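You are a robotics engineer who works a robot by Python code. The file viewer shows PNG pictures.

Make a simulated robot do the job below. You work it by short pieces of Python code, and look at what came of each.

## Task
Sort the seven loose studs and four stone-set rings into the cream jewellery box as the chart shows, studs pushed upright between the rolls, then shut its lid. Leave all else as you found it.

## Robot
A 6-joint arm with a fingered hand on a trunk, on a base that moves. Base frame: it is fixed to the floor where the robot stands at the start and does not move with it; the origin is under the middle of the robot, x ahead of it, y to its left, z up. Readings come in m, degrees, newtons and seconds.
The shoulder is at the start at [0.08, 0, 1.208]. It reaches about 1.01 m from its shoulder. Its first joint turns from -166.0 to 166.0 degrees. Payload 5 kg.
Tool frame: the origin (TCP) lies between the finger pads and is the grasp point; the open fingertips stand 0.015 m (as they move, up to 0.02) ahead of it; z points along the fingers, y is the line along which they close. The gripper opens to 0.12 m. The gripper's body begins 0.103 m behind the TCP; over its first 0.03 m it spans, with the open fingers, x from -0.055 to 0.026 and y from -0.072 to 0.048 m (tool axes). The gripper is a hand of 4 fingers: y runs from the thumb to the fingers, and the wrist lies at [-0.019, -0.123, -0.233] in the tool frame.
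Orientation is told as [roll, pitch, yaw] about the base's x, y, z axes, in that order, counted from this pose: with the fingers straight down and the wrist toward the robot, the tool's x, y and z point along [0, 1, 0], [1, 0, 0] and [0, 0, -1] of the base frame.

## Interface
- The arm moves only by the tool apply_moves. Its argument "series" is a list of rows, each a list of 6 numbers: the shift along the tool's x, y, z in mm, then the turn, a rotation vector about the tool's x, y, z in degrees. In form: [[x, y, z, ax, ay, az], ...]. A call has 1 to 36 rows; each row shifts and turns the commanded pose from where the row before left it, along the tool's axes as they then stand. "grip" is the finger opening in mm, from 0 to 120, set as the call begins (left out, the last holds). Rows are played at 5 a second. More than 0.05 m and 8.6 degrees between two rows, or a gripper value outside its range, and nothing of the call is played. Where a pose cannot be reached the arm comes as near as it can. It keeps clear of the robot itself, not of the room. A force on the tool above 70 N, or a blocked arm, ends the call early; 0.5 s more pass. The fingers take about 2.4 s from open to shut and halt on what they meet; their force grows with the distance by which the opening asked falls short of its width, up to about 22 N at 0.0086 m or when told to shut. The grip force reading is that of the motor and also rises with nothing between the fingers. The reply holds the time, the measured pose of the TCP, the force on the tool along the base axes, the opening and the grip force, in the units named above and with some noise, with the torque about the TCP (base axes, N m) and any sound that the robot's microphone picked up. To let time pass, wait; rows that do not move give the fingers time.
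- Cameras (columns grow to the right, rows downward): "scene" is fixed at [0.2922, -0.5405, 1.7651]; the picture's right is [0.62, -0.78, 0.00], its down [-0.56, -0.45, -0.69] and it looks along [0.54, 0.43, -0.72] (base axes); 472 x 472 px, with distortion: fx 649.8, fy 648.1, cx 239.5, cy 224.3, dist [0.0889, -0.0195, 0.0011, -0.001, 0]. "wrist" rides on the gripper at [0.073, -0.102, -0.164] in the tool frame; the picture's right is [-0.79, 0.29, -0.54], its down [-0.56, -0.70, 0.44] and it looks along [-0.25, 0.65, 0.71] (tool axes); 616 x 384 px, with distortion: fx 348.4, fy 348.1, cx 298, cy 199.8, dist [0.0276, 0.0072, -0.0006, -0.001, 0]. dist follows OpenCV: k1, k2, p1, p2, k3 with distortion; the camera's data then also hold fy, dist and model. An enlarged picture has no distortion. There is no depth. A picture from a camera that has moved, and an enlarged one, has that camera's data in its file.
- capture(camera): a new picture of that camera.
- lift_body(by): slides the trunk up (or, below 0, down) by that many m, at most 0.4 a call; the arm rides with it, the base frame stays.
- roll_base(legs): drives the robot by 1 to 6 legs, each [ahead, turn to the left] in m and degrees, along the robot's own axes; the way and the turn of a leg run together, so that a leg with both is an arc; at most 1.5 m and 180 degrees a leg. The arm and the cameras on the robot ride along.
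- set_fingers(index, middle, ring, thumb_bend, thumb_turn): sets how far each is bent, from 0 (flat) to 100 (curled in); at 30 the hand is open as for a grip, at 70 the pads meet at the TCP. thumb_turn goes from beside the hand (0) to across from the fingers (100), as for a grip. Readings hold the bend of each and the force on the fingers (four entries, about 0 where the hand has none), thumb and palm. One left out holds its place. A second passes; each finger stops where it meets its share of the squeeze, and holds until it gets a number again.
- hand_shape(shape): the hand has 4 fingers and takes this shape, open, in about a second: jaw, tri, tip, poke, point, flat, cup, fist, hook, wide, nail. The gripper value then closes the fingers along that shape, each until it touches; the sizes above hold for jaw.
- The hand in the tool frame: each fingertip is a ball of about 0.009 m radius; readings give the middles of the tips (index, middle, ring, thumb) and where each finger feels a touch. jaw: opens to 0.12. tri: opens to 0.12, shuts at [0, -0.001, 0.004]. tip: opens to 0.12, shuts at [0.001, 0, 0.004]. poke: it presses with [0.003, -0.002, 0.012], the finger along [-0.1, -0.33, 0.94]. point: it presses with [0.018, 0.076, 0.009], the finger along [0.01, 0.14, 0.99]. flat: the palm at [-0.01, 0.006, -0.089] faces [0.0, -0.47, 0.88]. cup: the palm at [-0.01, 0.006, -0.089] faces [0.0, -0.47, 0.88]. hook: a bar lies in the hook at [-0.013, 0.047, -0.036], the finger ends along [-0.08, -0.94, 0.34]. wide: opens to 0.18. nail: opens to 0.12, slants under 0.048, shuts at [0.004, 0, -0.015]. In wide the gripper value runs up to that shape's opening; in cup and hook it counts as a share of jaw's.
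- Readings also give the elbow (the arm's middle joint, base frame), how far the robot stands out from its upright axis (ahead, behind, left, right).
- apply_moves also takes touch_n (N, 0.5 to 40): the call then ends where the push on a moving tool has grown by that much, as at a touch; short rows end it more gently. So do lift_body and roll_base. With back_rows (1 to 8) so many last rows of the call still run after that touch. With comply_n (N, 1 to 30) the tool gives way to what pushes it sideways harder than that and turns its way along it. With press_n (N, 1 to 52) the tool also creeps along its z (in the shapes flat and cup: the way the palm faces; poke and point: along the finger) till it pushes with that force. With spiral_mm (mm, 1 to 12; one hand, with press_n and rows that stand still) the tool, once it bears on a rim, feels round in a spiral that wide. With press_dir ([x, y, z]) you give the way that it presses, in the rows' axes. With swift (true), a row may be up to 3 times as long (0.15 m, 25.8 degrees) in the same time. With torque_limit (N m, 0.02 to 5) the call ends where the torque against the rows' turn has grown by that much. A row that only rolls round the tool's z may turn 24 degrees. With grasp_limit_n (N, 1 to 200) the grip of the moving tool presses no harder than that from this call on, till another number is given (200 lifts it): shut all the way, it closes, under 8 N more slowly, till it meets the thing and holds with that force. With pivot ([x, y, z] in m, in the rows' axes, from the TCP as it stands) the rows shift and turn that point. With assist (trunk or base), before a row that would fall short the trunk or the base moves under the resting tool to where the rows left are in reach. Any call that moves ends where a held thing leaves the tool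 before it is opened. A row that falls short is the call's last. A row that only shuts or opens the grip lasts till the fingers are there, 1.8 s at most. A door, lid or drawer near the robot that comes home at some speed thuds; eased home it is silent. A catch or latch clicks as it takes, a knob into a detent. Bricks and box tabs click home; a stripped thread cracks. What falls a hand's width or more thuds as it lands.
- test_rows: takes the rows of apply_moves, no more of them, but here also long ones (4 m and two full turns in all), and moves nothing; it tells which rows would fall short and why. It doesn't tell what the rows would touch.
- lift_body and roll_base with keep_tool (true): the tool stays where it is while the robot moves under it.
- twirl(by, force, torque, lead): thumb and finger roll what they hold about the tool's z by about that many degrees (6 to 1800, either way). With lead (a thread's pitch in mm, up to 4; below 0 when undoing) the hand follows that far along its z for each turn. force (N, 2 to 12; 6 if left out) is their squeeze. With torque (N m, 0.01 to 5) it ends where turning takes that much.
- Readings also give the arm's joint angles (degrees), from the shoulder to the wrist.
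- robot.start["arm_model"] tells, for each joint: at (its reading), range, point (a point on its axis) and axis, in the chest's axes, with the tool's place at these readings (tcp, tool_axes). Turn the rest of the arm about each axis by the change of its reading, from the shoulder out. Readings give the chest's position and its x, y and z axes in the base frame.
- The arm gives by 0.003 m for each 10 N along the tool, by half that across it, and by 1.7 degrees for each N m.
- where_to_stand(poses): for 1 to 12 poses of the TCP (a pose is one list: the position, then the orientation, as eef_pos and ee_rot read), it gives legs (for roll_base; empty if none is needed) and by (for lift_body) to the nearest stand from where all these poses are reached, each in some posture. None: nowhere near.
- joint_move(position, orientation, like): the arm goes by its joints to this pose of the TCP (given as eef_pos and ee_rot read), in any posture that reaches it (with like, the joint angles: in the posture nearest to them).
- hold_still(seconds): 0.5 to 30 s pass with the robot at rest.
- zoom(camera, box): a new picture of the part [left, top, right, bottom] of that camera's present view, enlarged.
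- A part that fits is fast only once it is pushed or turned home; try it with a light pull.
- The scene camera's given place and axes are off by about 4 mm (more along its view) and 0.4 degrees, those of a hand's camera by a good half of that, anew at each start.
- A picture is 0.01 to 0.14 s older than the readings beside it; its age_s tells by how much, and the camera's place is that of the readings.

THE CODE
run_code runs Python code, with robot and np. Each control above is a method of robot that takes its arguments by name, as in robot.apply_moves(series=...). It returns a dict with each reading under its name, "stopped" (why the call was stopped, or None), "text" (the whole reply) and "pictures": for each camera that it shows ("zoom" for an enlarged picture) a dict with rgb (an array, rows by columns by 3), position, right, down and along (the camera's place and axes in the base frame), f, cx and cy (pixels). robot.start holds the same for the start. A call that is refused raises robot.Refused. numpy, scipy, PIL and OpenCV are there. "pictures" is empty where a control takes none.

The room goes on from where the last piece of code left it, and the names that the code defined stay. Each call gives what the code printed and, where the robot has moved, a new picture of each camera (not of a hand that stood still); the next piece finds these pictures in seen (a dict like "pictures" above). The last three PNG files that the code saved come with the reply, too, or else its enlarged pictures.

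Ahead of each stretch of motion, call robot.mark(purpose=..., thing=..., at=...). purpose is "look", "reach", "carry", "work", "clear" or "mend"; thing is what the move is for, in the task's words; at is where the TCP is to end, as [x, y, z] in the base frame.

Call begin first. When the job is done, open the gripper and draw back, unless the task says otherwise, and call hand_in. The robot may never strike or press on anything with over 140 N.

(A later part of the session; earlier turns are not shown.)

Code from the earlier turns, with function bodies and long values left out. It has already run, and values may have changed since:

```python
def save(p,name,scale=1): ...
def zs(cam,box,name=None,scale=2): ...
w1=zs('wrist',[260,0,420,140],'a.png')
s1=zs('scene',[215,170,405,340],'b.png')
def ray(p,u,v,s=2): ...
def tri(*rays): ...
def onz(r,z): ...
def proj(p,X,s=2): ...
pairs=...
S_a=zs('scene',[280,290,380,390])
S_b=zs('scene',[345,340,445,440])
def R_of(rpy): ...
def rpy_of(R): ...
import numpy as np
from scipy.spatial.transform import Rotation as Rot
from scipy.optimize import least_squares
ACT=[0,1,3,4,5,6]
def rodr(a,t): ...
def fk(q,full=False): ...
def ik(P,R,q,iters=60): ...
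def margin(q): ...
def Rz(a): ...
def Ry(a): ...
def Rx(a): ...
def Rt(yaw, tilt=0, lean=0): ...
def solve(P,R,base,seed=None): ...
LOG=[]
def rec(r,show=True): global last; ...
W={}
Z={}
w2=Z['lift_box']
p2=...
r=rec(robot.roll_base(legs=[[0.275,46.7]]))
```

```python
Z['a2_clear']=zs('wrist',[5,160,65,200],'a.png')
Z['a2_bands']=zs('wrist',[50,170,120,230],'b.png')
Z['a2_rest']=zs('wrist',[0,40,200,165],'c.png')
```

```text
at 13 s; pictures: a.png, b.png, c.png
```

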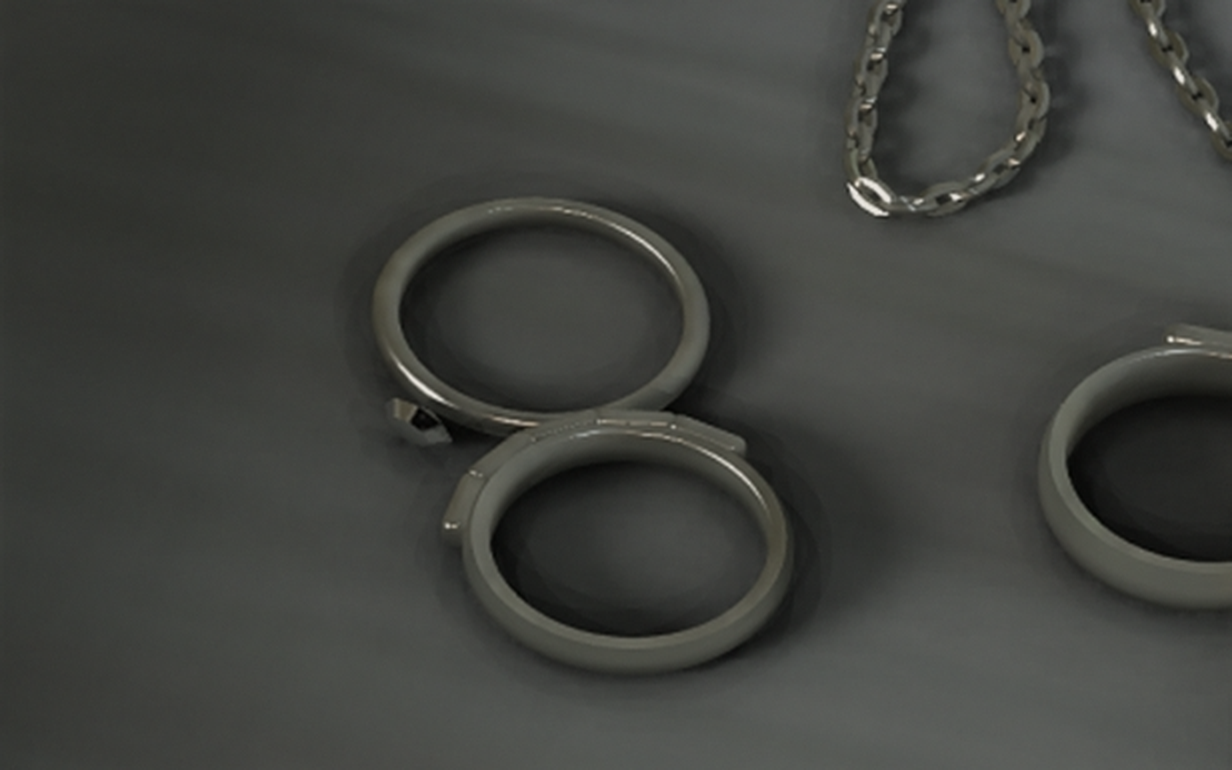

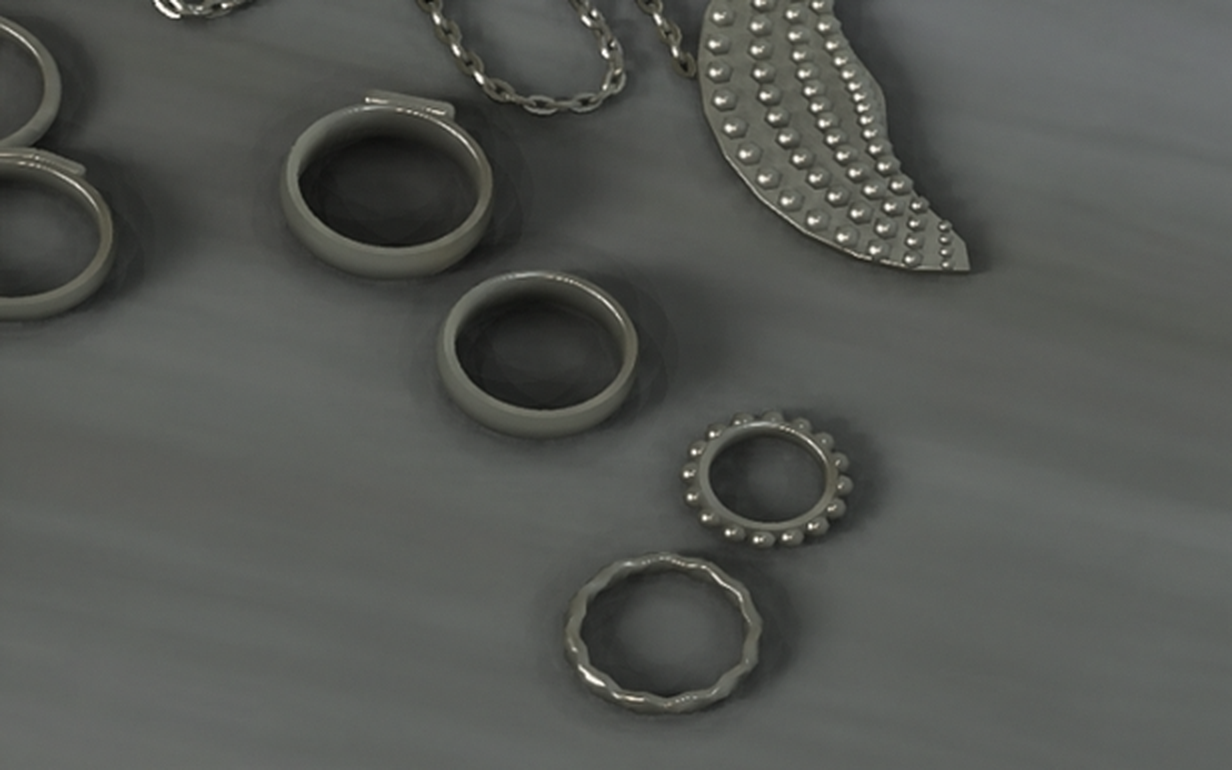

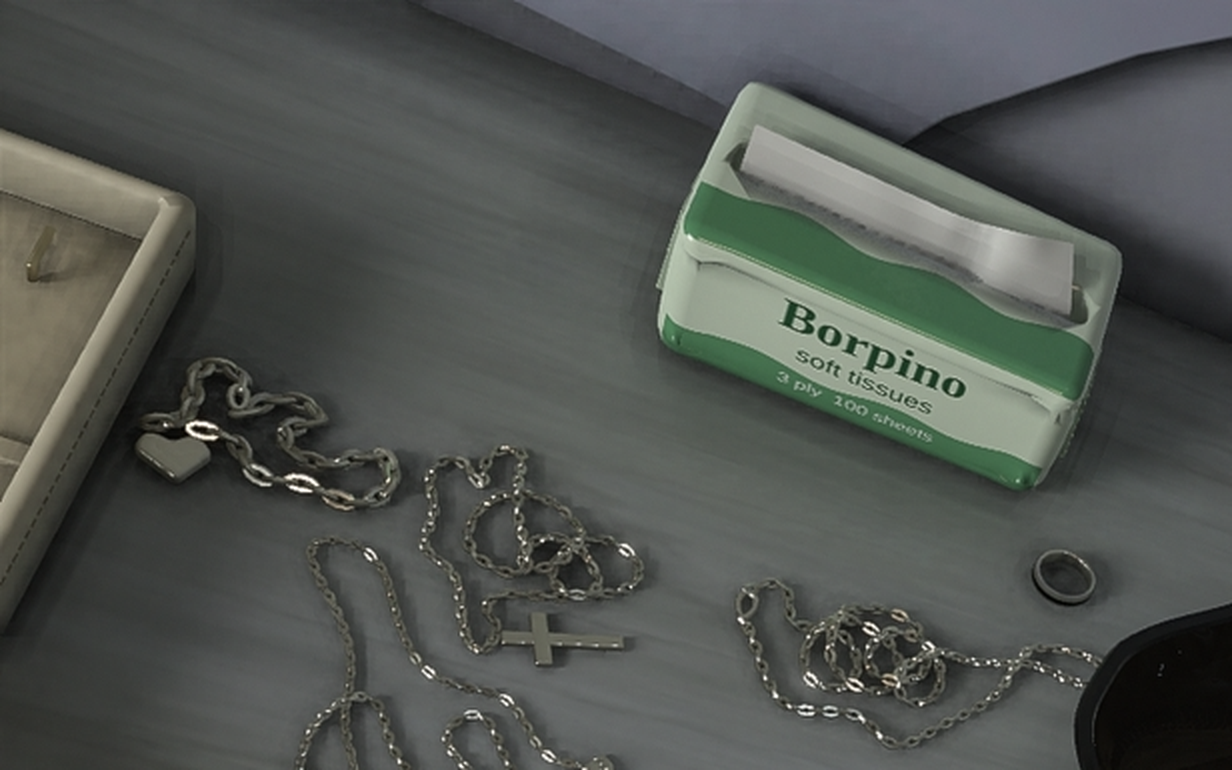

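```python
Z['a2_pearl']=zs('wrist',[80,255,160,305],'a.png')
Z['a2_st']=zs('wrist',[10,275,80,320],'b.png')
Z['a2_left']=zs('scene',[40,130,220,310],'c.png')
```

```text
at 13 s; pictures: a.png, b.png, c.png
```

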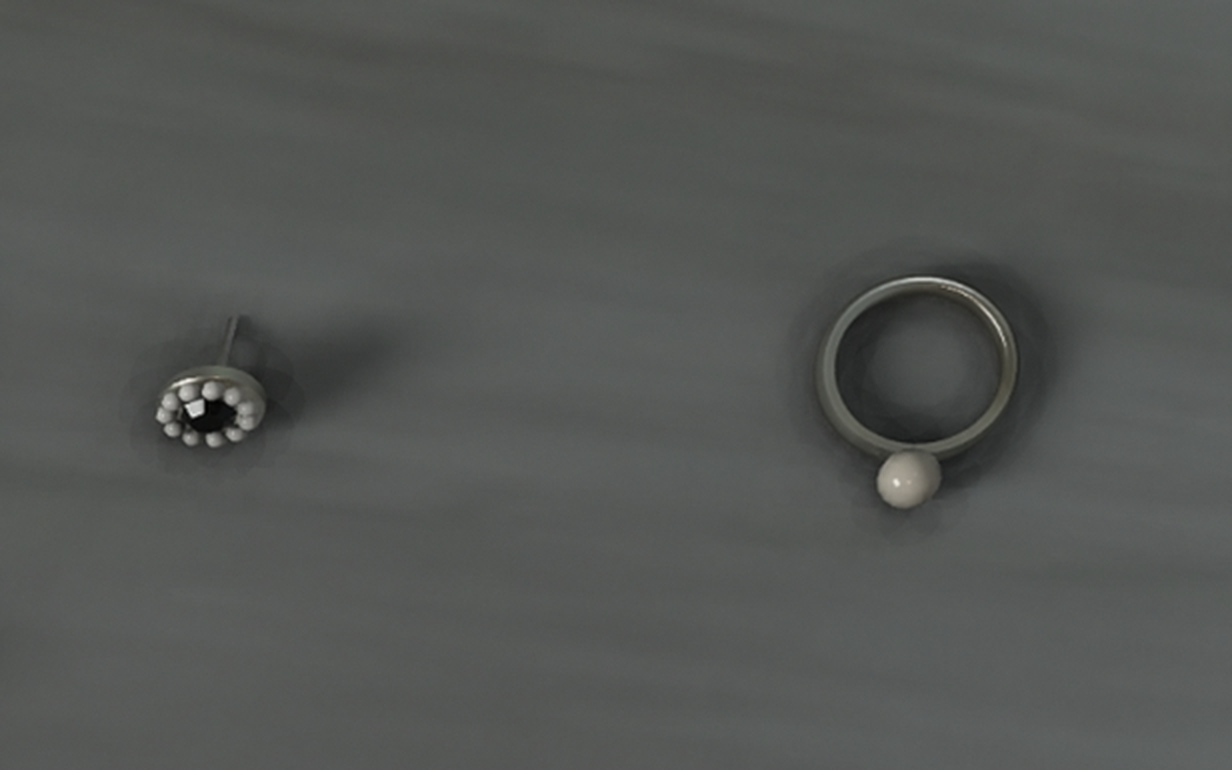

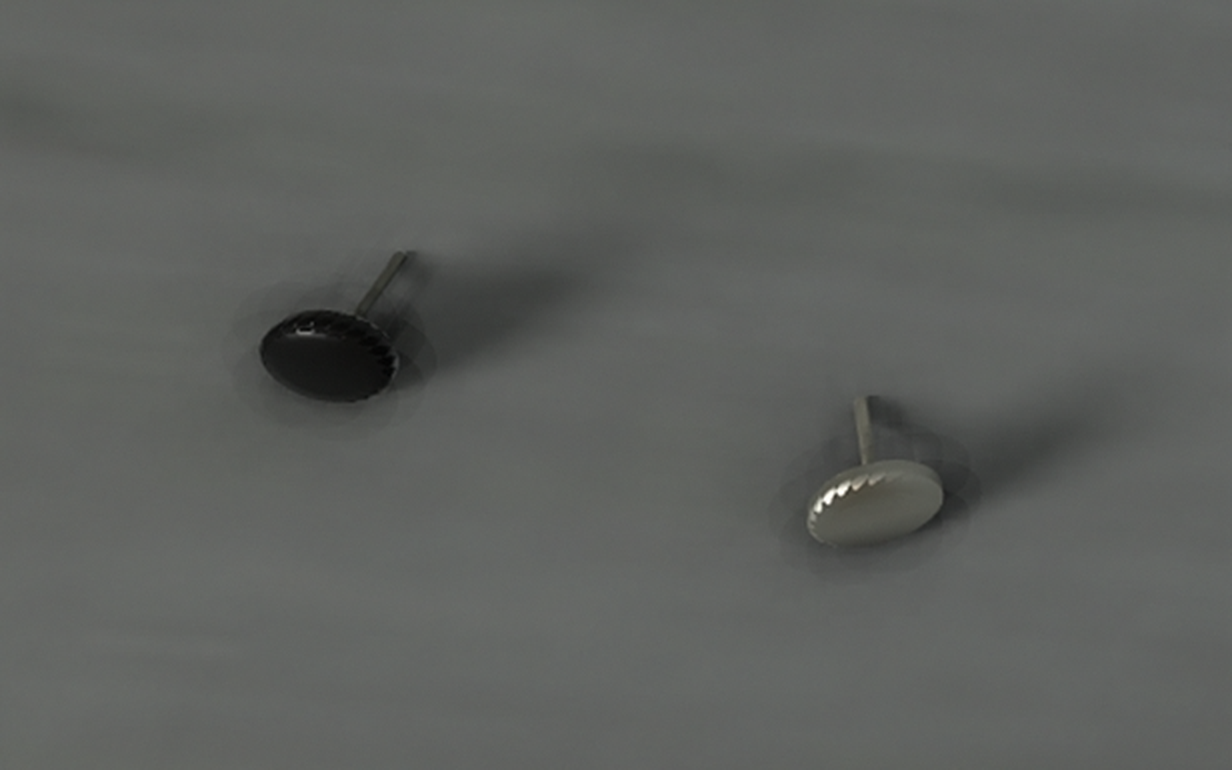

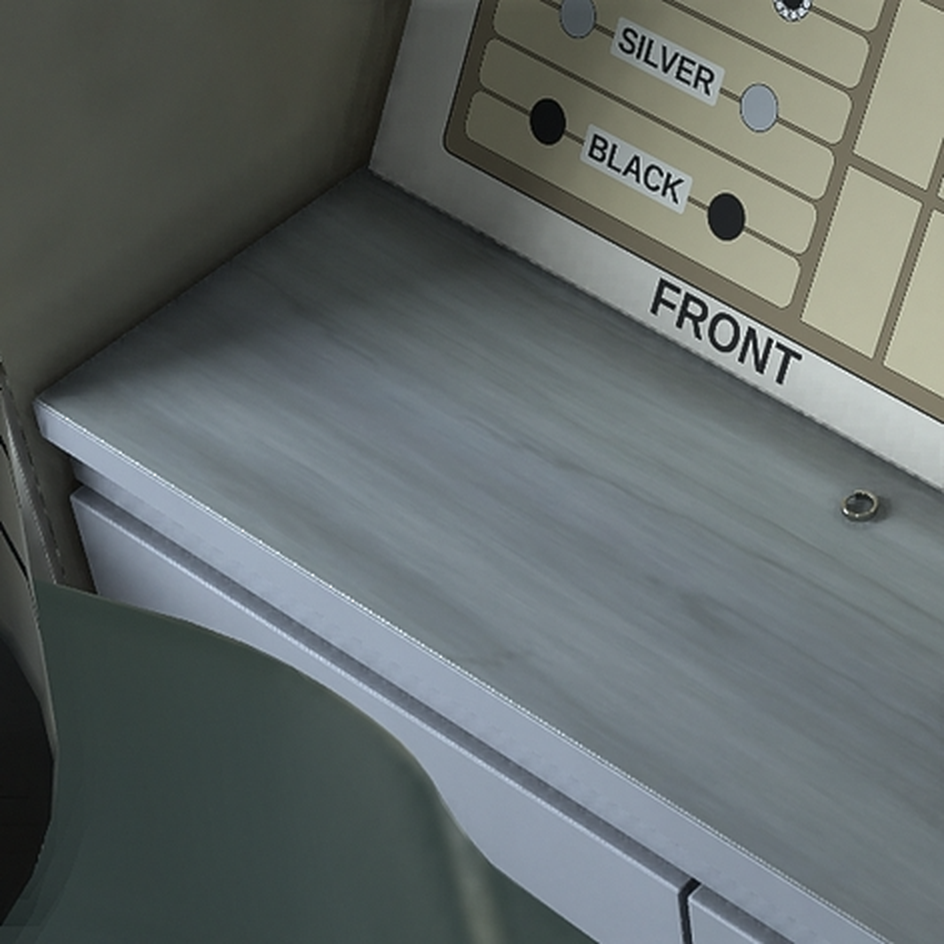

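```python
def scan(base,poses):
    out=[]
    for nm,P,R in poses:
        q=solve(P,R,base)
        out.append(-99 if q is None else round(margin(q)))
    return out
poses=[]
for k,(x,y,az) in {'s1':(0.977,-0.29,9),'b2':(0.922,-0.31,-14),'s2':(0.917,-0.345,19),'h1':(0.95,-0.37,0),'h2':(0.905,-0.425,10)}.items():
    poses.append(('A_'+k,(x,y,0.76),Rt(90+az,-40)))
    poses.append(('B_'+k,(x,y,0.76),Rt(-90+az,40)))
for k,(x,y,az) in {'b1':(0.92,-0.18,4),'cr':(0.985,-0.25,-6)}.items():
    for t in (10,22):
        poses.append(('A_%s%d'%(k,t),(x,y,0.76),Rt(90+az,t)))
        poses.append(('B_%s%d'%(k,t),(x,y,0.76),Rt(-90+az,-t)))
for nm,P in [('L',(1.03,-0.03,0.78)),('R',(0.97,-0.1,0.78))]:
    poses+= [('pl%s45,28'%nm,P,Rt(45,28)),('pl%s0,28'%nm,P,Rt(0,28)),('pl%s90,-46'%nm,P,Rt(90,-46)),('pl%s-90,46'%nm,P,Rt(-90,46)),('pl%s-45,-28'%nm,P,Rt(-45,-28))]
poses+=[('ring',(0.90,-0.54,0.76),Rt(0)),('cell',(1.07,-0.2,0.78),Rt(45)),('cell90',(1.07,-0.2,0.78),Rt(90)),('clear',(1.1,-0.25,0.76),Rt(-90)),('clear90',(1.1,-0.25,0.76),Rt(90)),('lid',(1.25,-0.1,0.79),Rt(0))]
res={}
for base in [(0.341,-0.177,-21.3,1.449),(0.341,-0.177,-21.3,1.38),(0.341,-0.177,-21.3,1.31),(0.42,-0.18,0,1.449),(0.42,-0.18,0,1.40)]:
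    res[base]=scan(base,poses)
for i,p in enumerate(poses): print(p[0].ljust(14),[res[b][i] for b in res])
```

```text
A_s1           [17, 28, 23, 16, 24]
B_s1           [49, 59, 47, 54, 51]
A_b2           [36, 43, 35, 30, 37]
B_b2           [27, 38, 33, 30, 37]
A_s2           [5, 16, 8, 3, 9]
B_s2           [60, 49, 37, 50, 45]
A_h1           [18, 29, 23, 16, 23]
B_h1           [48, 58, 45, 55, 51]
A_h2           [4, 16, 10, 2, 9]
B_h2           [62, 52, 40, 53, 48]
A_b110         [28, 13, 3, 14, 7]
B_b110         [20, 8, -1, 13, 6]
A_b122         [-99, 18, 2, 14, 4]
B_b122         [20, 6, -5, 9, 1]
A_cr10         [-99, -99, 12, 24, 14]
B_cr10         [-99, 16, 5, 18, 10]
A_cr22         [-99, -99, -99, -99, 19]
B_cr22         [-99, -99, 5, 18, 7]
plL45,28       [-99, 32, 33, 43, 35]
plL0,28        [59, 62, 51, 67, 58]
plL90,-46      [43, 57, 55, 46, 54]
plL-90,46      [2, 19, 30, 11, 20]
plL-45,-28     [-99, -99, 21, 24, 19]
plR45,28       [35, 32, 23, 33, 26]
plR0,28        [66, 56, 45, 58, 49]
plR90,-46      [40, 51, 45, 37, 44]
plR-90,46      [15, 27, 30, 16, 23]
plR-45,-28     [23, 19, 10, 20, 14]
ring           [58, 47, 36, 50, 43]
cell           [35, 46, 36, 47, 40]
cell90         [-99, -99, 24, 22, 23]
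clear          [-99, -99, 28, 29, 28]
clear90        [-99, -99, -99, -99, -99]
lid            [-99, -99, -99, -99, 34]
at 13 s; pictures: none, as the robot has not moved
```

```python
pz=Z['a2_2']
C=onz(ray(pz,1097,623),0.7665);Sx=onz(ray(pz,1123,593),0.768);print('black ring',C,np.degrees(np.arctan2(*(Sx-C)[[1,0]])))
C=onz(ray(pz,738,314),0.7665);Sx=onz(ray(pz,733,354),0.768);print('pearl ring',C,np.degrees(np.arctan2(*(Sx-C)[[1,0]])))
print('pouch',[onz(ray(W['arc2'],*p,1),0.765) for p in [(250,320),(225,300),(178,180)]])
robot.mark(purpose='reach',thing='black stone ring',at=[0.90,-0.537,0.82])
r=rec(robot.lift_body(by=-0.08))
r=rec(robot.hand_shape(shape='nail'))
print(r['text'])
```

```text
black ring [ 0.8987 -0.5347  0.7665] -36.20037626272689
pearl ring [ 0.9687 -0.425   0.7665] -176.18685907306107
pouch [array([ 0.9291, -0.6027,  0.765 ]), array([ 0.9554, -0.5566,  0.765 ]), array([ 1.1507, -0.4494,  0.765 ])]
t 14.2 stop None pos [0.8668, -0.4521, 1.0571] rot [-0.1, -0.1, -21.0] F [-0.4, 0.4, 0.1] open 0.1199 ff [0.1, 0.0, 0.0, 0.0, 0.0, 0.0]
t 15.1 stop None pos [0.8669, -0.4521, 1.0566] rot [0.0, 0.0, -21.2] F [-0.7, -0.1, -0.1] open 0.113 ff [0.0, 0.1, 0.0, 0.0, 0.0, 0.0]
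clock: 15.1
eef_pos: [0.8669, -0.4521, 1.0566]
ee_rot: [0.0, 0.0, -21.2]
ft_force: [-0.7, -0.1, -0.1]
wrist_torque: [0.01, -0.01, -0.01]
opening: 0.113
finger_force: 0.0
shape: nail
bend: [31.0, 92.0, 93.0, 30.0, 97.0]
finger forces: [0.0, 0.1, 0.0, 0.0, 0.0, 0.0]
fingertips: [[0.0, 0.0674, 0.003], [-0.0103, -0.0042, -0.0536], [-0.0328, -0.009, -0.061], [0.0006, -0.0709, 0.0024]]
joint angles: [12.8, 23.8, 0.0, 127.2, 8.3, -114.4, -6.8]
elbow: [0.5825, -0.3155, 1.011]
trunk travel left (down, up): [-0.647, 0.193]
robot x, y, heading: [0.3411, -0.1768, -21.3]
stands out: [0.671, 0.296, 0.338, 0.338]
chest position: [0.3409, -0.1773, 1.3697]
chest axes: [[0.9334, -0.3587, 0.0], [0.3587, 0.9334, 0.0], [0.0, -0.0001, 1.0]]
stops so far: 1
at 15 s; pictures: scene, wrist
```

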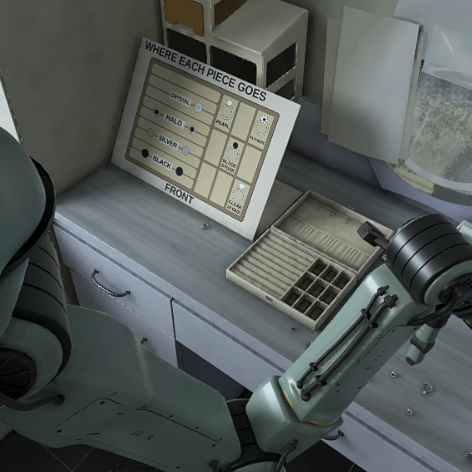

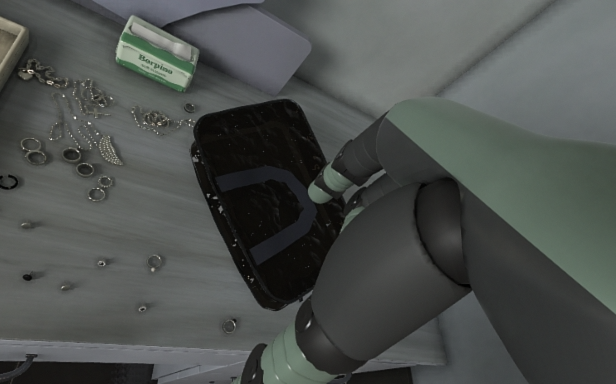

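```python
W['nail']=robot.capture(camera='wrist')['pictures']['wrist']
Z['n_pouch']=zs('wrist',[170,190,370,345],'a.png')
Z['n_2']=zs('wrist',[0,205,245,345],'b.png')
Z['n_3']=zs('wrist',[0,50,200,210],'c.png')
```

```text
at 19 s; pictures: a.png, b.png, c.png
```

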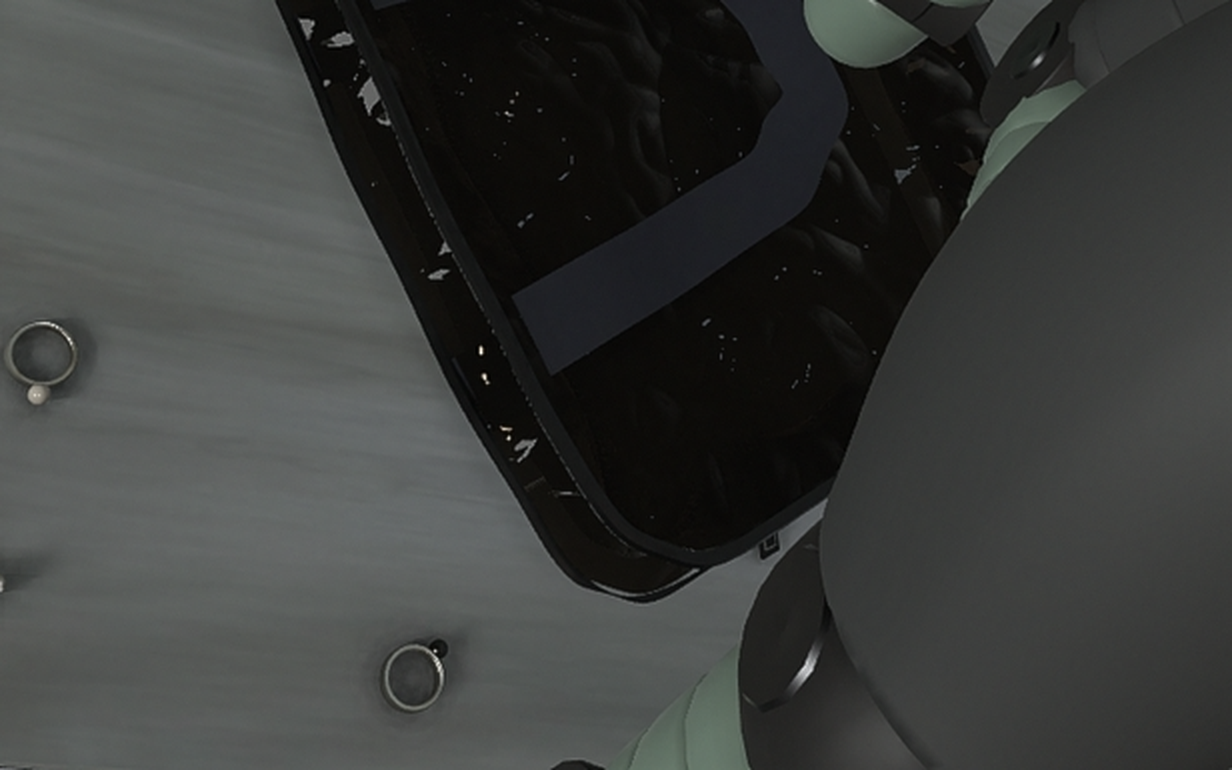

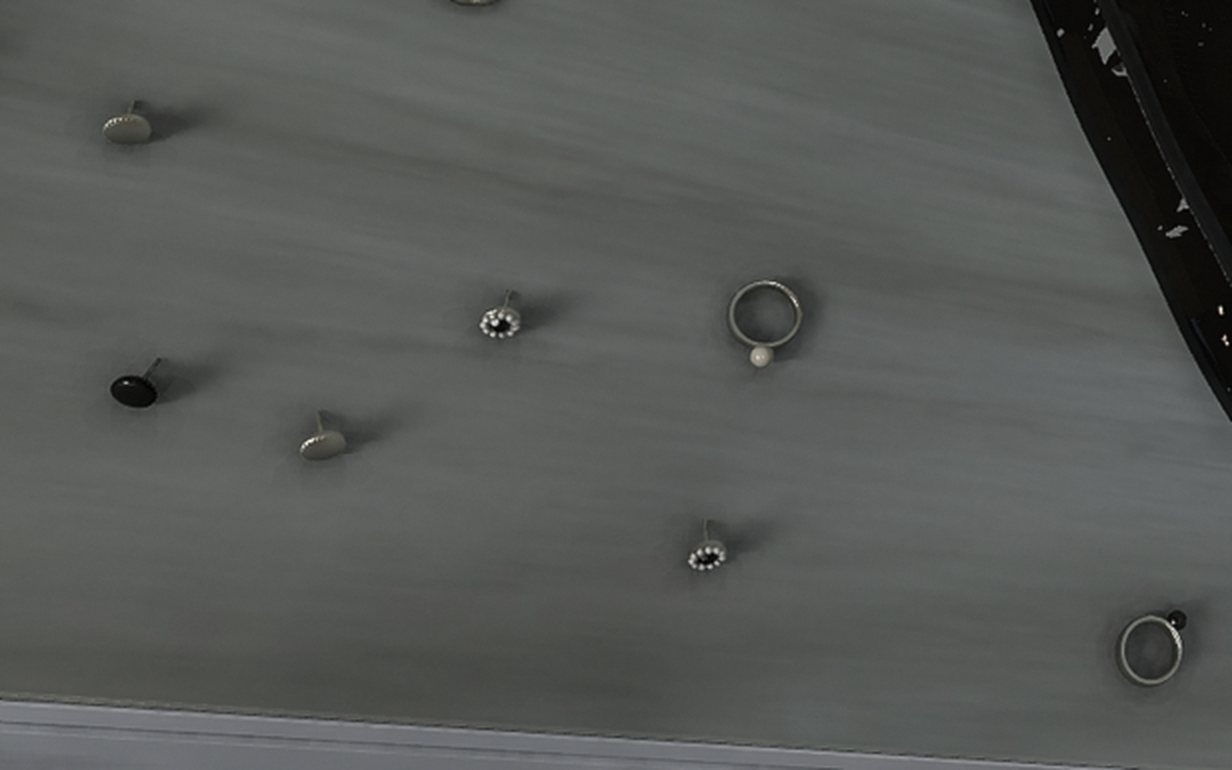

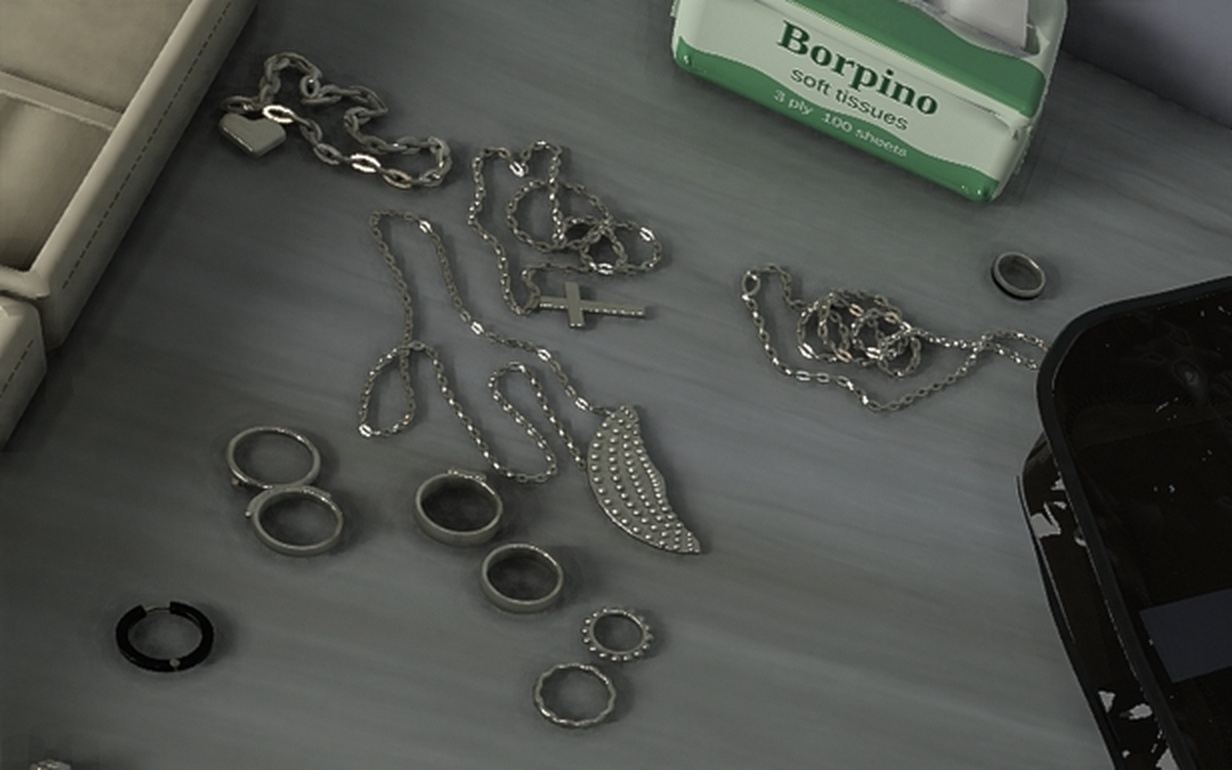

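```python
print('strap',tri(ray(Z['arc_all'],232,320),ray(Z['n_pouch'],513,297)),tri(ray(Z['arc_all'],285,368),ray(Z['n_pouch'],551,376)))
OBS=[]
def add(p,sig=1.5,**kw):
    for k,uv in kw.items(): OBS.append((k,p,uv,sig))
add(w1,2,**{k:v[0] for k,v in pairs.items() if k not in('FLbot','lidFR')})
add(s1,2,**{k:v[1] for k,v in pairs.items() if k not in('FLbot','lidFR')})
add(w2,2,**{k:v for k,v in p2.items() if k not in('FLbot','lidFR')})
add(S_a,3,b1=(126,369),b1t=(103,410),cr=(615,338),crt=(585,376),s1=(767,468),b2=(701,713),b2t=(733,699),s2=(850,838),s2t=(857,809),flower=(283,538),hoop=(749,234))
add(S_b,3,h1=(459,328),h2=(607,675),pearlball=(750,493),pearl=(771,452),h1t=(481,305),h2t=(619,644))
add(Z['a2_2'],1.5,s1=(151,158),s1t=(156,129),b2=(157,400),b2t=(181,370),s2=(327,446),s2t=(326,414),h1=(491,328),h1t=(502,299),h2=(680,541),h2t=(682,507),pearlball=(733,354),pearl=(738,314),bring=(1097,623),bstone=(1123,593))
add(Z['n_2'],1.5,s1=(127,129),s1t=(135,101),b2=(134,391),b2t=(160,358),s2=(323,445),s2t=(321,410),h1=(500,322),h1t=(512,290),h2=(707,556),h2t=(707,520),pearlball=(761,356),pearl=(765,313),bring=(1150,650),bstone=(1177,620))
add(Z['arc_ring'],3,bring=(536,388),bstone=(585,329))
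add(w2,1.5,b1=(692,661),b1t=(686,680),cr=(851,643),crt=(841,657),s1=(909,696),flower=(763,737))
add(Z['a2_3'],2,hoop=(95,624),thin=(247,358),plate=(280,448),cross=(679,112),wingtip=(856,470),beaded=(735,595))
add(Z['n_3'],1.5,hoop=(165,636),thin=(273,459),plate=(297,520),cross=(574,305),wingtip=(700,552),beaded=(617,634))
add(s1,1.5,thin=(801,682),plate=(803,721))
def camR(p): return np.array([p['right'],p['down'],p['along']]).T
def is_scene(p): return abs(p['position'][2]-1.7651)<1e-3 and abs(p['position'][0]-0.2922)<1e-3
def key(p): return 'scene' if is_scene(p) else tuple(np.r_[p['position'],p['along']])
def norm_uv(p,u,v,s=2):
    o,d=ray(p,u,v,s); c=np.linalg.solve(camR(p),d); return c[:2]/c[2]
def orth(R):
    U,_,Vt=np.linalg.svd(R); return U@Vt
BA={}
PRI=[]  # (feature, axis, value, sigma)
def bundle(sp=0.0006,sr=0.1,verbose=True):
    from scipy.sparse import lil_matrix
    keys=list(dict.fromkeys(key(o[1]) for o in OBS if not is_scene(o[1])))
    feats=[f for f in dict.fromkeys(o[0] for o in OBS) if len({key(o[1]) for o in OBS if o[0]==f})>1 or any(p[0]==f for p in PRI)]
    ob=[o for o in OBS if o[0] in feats]
    X0=[]
    for f in feats:
        rs=[ray(o[1],*o[2]) for o in ob if o[0]==f]
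        X0.append(BA['X'][f] if f in BA.get('X',{}) else (tri(*rs)[0] if len({key(o[1]) for o in ob if o[0]==f})>1 else onz(rs[0],0.77)))
    nk=len(keys)
    pos=np.array([o[1]['position'] for o in ob]);Rs=np.array([orth(camR(o[1])) for o in ob]);uv=np.array([norm_uv(o[1],*o[2]) for o in ob]);wt=np.array([2*o[1]['f']/o[3] for o in ob])
    ki=np.array([-1 if is_scene(o[1]) else keys.index(key(o[1])) for o in ob]);fi=np.array([feats.index(o[0]) for o in ob])
    def res(x):
        m=x[:6];s=x[6:12];n=x[12:12+6*nk].reshape(nk,6);X=x[12+6*nk:].reshape(-1,3)
        e=np.where((ki<0)[:,None],s[None],m[None]+n[ki])
        v=np.einsum('nij,ni->nj',Rs,X[fi]-pos)-e[:,:3]*1e-3
        v=Rot.from_rotvec(-np.radians(e[:,3:])).apply(v)
        r=((v[:,:2]/v[:,2:]-uv)*wt[:,None]).ravel()
        pr=[(X[feats.index(f),a]-val)/sg for f,a,val,sg in PRI if f in feats]
        return np.r_[r,m[:3]/2.5,m[3:]/0.25,s[:3]/5,s[3:]/0.5,(n[:,:3]/(sp*1e3)).ravel(),(n[:,3:]/sr).ravel(),pr]
    x0=np.r_[BA.get('m',np.zeros(6)),BA.get('s',np.zeros(6)),np.zeros(6*nk),np.ravel(X0)]
    sol=least_squares(res,x0,x_scale=np.r_[np.ones(12+6*nk),np.full(3*len(feats),1e-3)],loss='soft_l1',f_scale=2.0)
    x=sol.x;cov=np.linalg.inv(sol.jac.T@sol.jac);sd=np.sqrt(np.diag(cov))
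    BA.update(m=x[:6],s=x[6:12],n={k:x[12+6*i:18+6*i] for i,k in enumerate(keys)},X={f:x[12+6*nk+3*i:15+6*nk+3*i] for i,f in enumerate(feats)},sd={f:sd[12+6*nk+3*i:15+6*nk+3*i] for i,f in enumerate(feats)})
    rr=res(x)[:2*len(ob)].reshape(-1,2)
    print('mount',np.round(x[:6],2),'+-',np.round(sd[:6],2));print('scene',np.round(x[6:12],2),'+-',np.round(sd[6:12],2));print('rms',np.sqrt((rr**2).mean()))
    for o,e in zip(ob,rr):
        if np.linalg.norm(e)>3: print('  outlier',o[0],o[2],np.round(e*o[3],1))
    if verbose:
        for k in keys: print(np.round(k[:3],3),np.round(BA['n'][k],2))
        for f in feats: print(f.ljust(12),BA['X'][f],np.round(BA['sd'][f]*1e3,1))
def fix(p):
    # picture with calibrated camera pose
    e=BA['s'] if is_scene(p) else BA['m']+BA['n'].get(key(p),0)
    R=orth(camR(p));q=dict(p);q['position']=p['position']+R@e[:3]*1e-3
    R2=R@Rot.from_rotvec(np.radians(e[3:])).as_matrix();q['right'],q['down'],q['along']=R2.T
    return q
bundle()
```

```text
strap (array([ 0.998 , -0.5414,  0.8016]), [0.96, 0.96]) (array([ 0.9772, -0.5548,  0.8012]), [0.98, 0.98])
mount [ 0.3   1.97 -0.42 -0.08 -0.05  0.05] +- [2.31 2.28 2.33 0.17 0.19 0.13]
scene [ 0.98 -5.05  2.47  0.65  0.32  0.04] +- [4.05 4.6  3.39 0.22 0.21 0.17]
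rms 0.3090262180975485
[0.491 0.006 1.061] [ 0.04  0.17  0.01 -0.06  0.01  0.05]
[0.491 0.005 1.301] [-0.07  0.01 -0.04  0.02 -0.03 -0.02]
[ 0.8   -0.347  1.302] [ 0.02 -0.12  0.36  0.07  0.03 -0.01]
[ 0.801 -0.348  1.221] [ 0.1  -0.11 -0.33  0.    0.    0.02]
[ 0.556 -0.446  1.302] [-0.07  0.15 -0.02 -0.04 -0.02 -0.03]
clasp        [ 0.9444 -0.1052  0.7784] [3.1 3.  3.1]
chartcorner  [1.0555 0.0182 0.7637] [3.8 3.4 3.4]
FLtop_in     [ 0.9488 -0.0041  0.7866] [3.4 3.1 3.1]
BLtop_in     [ 1.0883 -0.0024  0.787 ] [3.7 3.4 3.4]
divback      [ 1.0872 -0.1224  0.7834] [3.5 3.3 3.4]
div1         [ 1.0419 -0.1263  0.784 ] [3.4 3.2 3.3]
div2         [ 0.9957 -0.1266  0.7837] [3.2 3.1 3.2]
divfront     [ 0.9529 -0.1237  0.7844] [3.1 3.  3.1]
x11          [ 1.0432 -0.1519  0.7836] [3.3 3.1 3.3]
x21          [ 0.9963 -0.152   0.7834] [3.2 3.  3.2]
lidtab       [ 1.2489 -0.1021  0.7902] [4.2 3.7 3.8]
hingeL       [ 1.0942 -0.0304  0.7876] [3.8 3.4 3.4]
hingeR       [ 1.0977 -0.1786  0.7858] [3.5 3.3 3.5]
b1           [ 0.9243 -0.1768  0.7641] [3.1 2.9 3.4]
b1t          [ 0.9145 -0.1782  0.7624] [3.  2.9 3.4]
cr           [ 0.9904 -0.2487  0.7641] [3.2 3.  3.5]
crt          [ 0.9817 -0.2478  0.7604] [3.2 2.9 3.5]
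s1           [ 0.9831 -0.2879  0.7636] [2.9 2.9 3.5]
b2           [ 0.9272 -0.3068  0.7637] [2.8 2.7 3.9]
b2t          [ 0.9356 -0.3089  0.7605] [2.8 2.7 3.9]
s2           [ 0.9214 -0.3425  0.7634] [2.8 2.6 3.8]
s2t          [ 0.9294 -0.3401  0.7607] [2.8 2.7 3.9]
flower       [ 0.9118 -0.2227  0.7626] [3.  2.8 3.4]
hoop         [ 1.0313 -0.2555  0.7615] [3.3 3.1 4.8]
h1           [ 0.9544 -0.369   0.7637] [2.9 2.7 3.9]
h2           [ 0.9079 -0.4241  0.7638] [2.7 2.6 3.7]
pearlball    [ 0.9572 -0.427   0.7627] [2.9 2.7 3.8]
pearl        [ 0.9687 -0.4262  0.7609] [2.9 2.7 3.9]
h1t          [ 0.9629 -0.3696  0.7616] [2.9 2.7 3.9]
h2t          [ 0.9167 -0.423   0.761 ] [2.8 2.6 3.7]
s1t          [ 0.9955 -0.2853  0.7498] [4.5 3.1 9.7]
bring        [ 0.8978 -0.5364  0.7615] [3.  3.5 4.6]
bstone       [ 0.9062 -0.5431  0.7619] [3.  3.5 4.6]
thin         [ 1.088  -0.2595  0.7618] [3.9 3.3 5.5]
plate        [ 1.072  -0.2696  0.7617] [3.7 3.2 5.2]
cross        [ 1.1688 -0.3092  0.7614] [6.1 3.3 7.9]
wingtip      [ 1.0978 -0.3599  0.7611] [5.5 3.  8.4]
beaded       [ 1.0651 -0.3462  0.7597] [5.2 3.  8.7]
at 19 s; pictures: none, as the robot has not moved
```

```python
from scipy.spatial.transform import Slerp
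from scipy.interpolate import CubicSpline, PchipInterpolator
BASE=[0.3411,-0.1772,-21.1,1.3695]
CMD={'P':np.array([0.8669,-0.4521,1.0568]),'R':Rt(-21.1)}
def meas(r=None):
    r=r or last
    return np.array(r['eef_pos']),R_of(r['ee_rot'])
def rows_for(poses,P=None,R=None):
    P=CMD['P'] if P is None else P;R=CMD['R'] if R is None else R
    rows=[]
    for p,r in poses:
        rows.append([round(float(v),3) for v in np.r_[R.T@(p-P)*1000,np.degrees(Rot.from_matrix(R.T@r).as_rotvec())]]);P,R=p,r
    return rows
def path(wps,step=0.035,ang=7.5,start=None,ease=True,nmin=1):
    # smooth path through waypoints [(P,R),...]
    W_=[start or (CMD['P'],CMD['R'])]+[(np.array(p,float),r) for p,r in wps]
    t=[0]
    for (a,ra),(b,rb) in zip(W_,W_[1:]):
        t.append(t[-1]+max(np.linalg.norm(b-a)/step,np.degrees(Rot.from_matrix(ra.T@rb).magnitude())/ang,1e-3))
    t=np.array(t);fp=PchipInterpolator(t,np.array([w[0] for w in W_]));sl=Slerp(t,Rot.from_matrix([w[1] for w in W_]))
    n=max(nmin,int(np.ceil(t[-1])))
    while True:
        w=np.ones(n)
        if ease and n>=4: w[0]=0.55;w[-1]=0.4;w[-2]=0.8
        s=np.clip(np.cumsum(w)/w.sum()*t[-1],0,t[-1])
        out=[(fp(x),sl(x).as_matrix()) for x in s]
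        rw=np.array(rows_for(out,*W_[0]))
        if np.linalg.norm(rw[:,:3],axis=1).max()<=min(49,step*1150) and np.linalg.norm(rw[:,3:],axis=1).max()<=min(8.5,ang*1.12): return out
        n+=1
def check(poses,base=None):
    base=base or BASE
    q=np.array(last['joint angles']);mm=999;jump=0;lowel=9
    for p,r in poses:
        q2=solve(p,r,base,seed=q)
        if q2 is None: return 'unreachable',p
        jump=max(jump,np.abs(q2-q).max());q=q2;mm=min(mm,margin(q))
    return 'margin %.0f, max step %.0f'%(mm,jump),np.round(q[ACT])
def play(poses,show=True,**kw):
    rows=rows_for(poses)
    r=robot.apply_moves(series=rows,**kw)
    rec(r,False)
    Pm,Rm=meas(r)
    if r['stopped'] or 'press_n' in kw or 'comply_n' in kw: CMD['P'],CMD['R']=Pm,(Rm if (r['stopped'] or 'comply_n' in kw) else poses[-1][1])
    else: CMD['P'],CMD['R']=poses[-1]
    dP=(Pm-poses[-1][0])*1e3;dR=np.degrees(Rot.from_matrix(Rm@poses[-1][1].T).as_rotvec())
    LOG[-1]['aim']=poses[-1]
    BASE[3]=r['chest position'][2] if abs(r['chest position'][2]-BASE[3])>0.003 else BASE[3]
    if show:
        print('t',r['clock'],'rows',len(rows),'stop',r['stopped'],'pos',r['eef_pos'],'err mm',np.round(dP,1),'deg',np.round(dR,2),'F',r['ft_force'],'open',r['opening'],'ff',r['finger forces'],'chest z',r['chest position'][2])
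        print('  tips',r['fingertips'][0],r['fingertips'][3],{k:v for k,v in r.items() if k not in robot.start and k!='pictures'})
    return r
ZD=0.760
Rg=Rt(35)
pp=path([(np.array([0.897,-0.536,ZD+0.045]),Rg)])
print(check(pp),len(pp))
robot.mark(purpose='reach',thing='black stone ring',at=[0.897,-0.536,0.805])
r=play(pp,grip=32)
print(r['text'])
```

```text
('margin 4, max step 12', array([ 26.,  29.,  69.,  37., -91., -79.])) 8
t 21.7 rows 8 stop None pos [0.8997, -0.5366, 0.8035] err mm [ 2.7 -0.6 -1.5] deg [ 0.   0.  -0.1] F [-0.6, -1.0, -0.1] open 0.0341 ff [0.1, 0.1, 0.0, 0.0, 0.1, 0.0] chest z 1.3697
  tips [0.0026, 0.0253, -0.0141] [0.0027, -0.0275, -0.0167] {"joints allow a turn about the tool's z of": [210.0, -50.0], 'stops so far': 1}
clock: 21.7
eef_pos: [0.8997, -0.5366, 0.8035]
ee_rot: [0.0, 0.0, 34.9]
ft_force: [-0.6, -1.0, -0.1]
wrist_torque: [0.01, 0.04, -0.01]
opening: 0.0341
finger_force: 9.8
shape: nail
bend: [70.0, 93.0, 95.0, 48.0, 100.0]
finger forces: [0.1, 0.1, 0.0, 0.0, 0.1, 0.0]
fingertips: [[0.0026, 0.0253, -0.0141], [-0.0106, -0.0041, -0.0558], [-0.0325, -0.0081, -0.0654], [0.0027, -0.0275, -0.0167]]
joint angles: [25.6, 29.2, 0.0, 68.2, 36.5, -90.9, -78.8]
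elbow: [0.5741, -0.3758, 1.0346]
joints allow a turn about the tool's z of: [210.0, -50.0]
trunk travel left (down, up): [-0.647, 0.193]
robot x, y, heading: [0.341, -0.1768, -21.3]
stands out: [0.72, 0.296, 0.338, 0.338]
chest position: [0.3408, -0.1773, 1.3697]
chest axes: [[0.9334, -0.3587, 0.0], [0.3587, 0.9334, 0.0001], [0.0, 0.0, 1.0]]
stops so far: 1
at 22 s; pictures: scene, wrist
```

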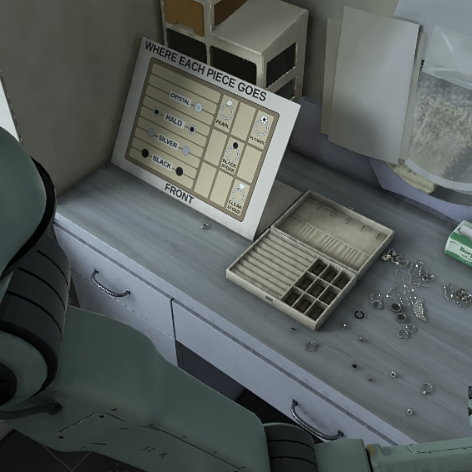

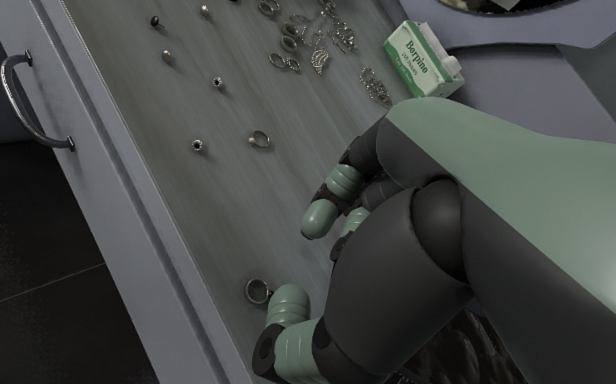

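```python
Z['h1_tips']=zs('wrist',[220,200,380,330],'a.png')
Z['h1_st']=zs('wrist',[110,0,360,160],'b.png')
Z['h1_ring']=zs('wrist',[235,265,335,330],'c.png')
Pm,Rm=meas();p=Z['h1_tips']
print(Rm.T@(p['position']-Pm), Rm.T@camR(p))
for t in (0,3): print(proj(p,Pm+Rm@np.array(last['fingertips'][t])),proj(fix(p),Pm+Rm@np.array(last['fingertips'][t])))
print(proj(fix(p),BA['X']['bring']))
```

```text
[ 0.073  -0.101  -0.1653] [[-0.7903 -0.5587 -0.2519]
 [ 0.2878 -0.7012  0.6524]
 [-0.541   0.4431  0.7149]]
[705.1369 175.9659] [703.7016 153.0757]
[559.6736 644.221 ] [558.3365 615.8642]
[364.5862 533.4688]
at 22 s; pictures: a.png, b.png, c.png
```

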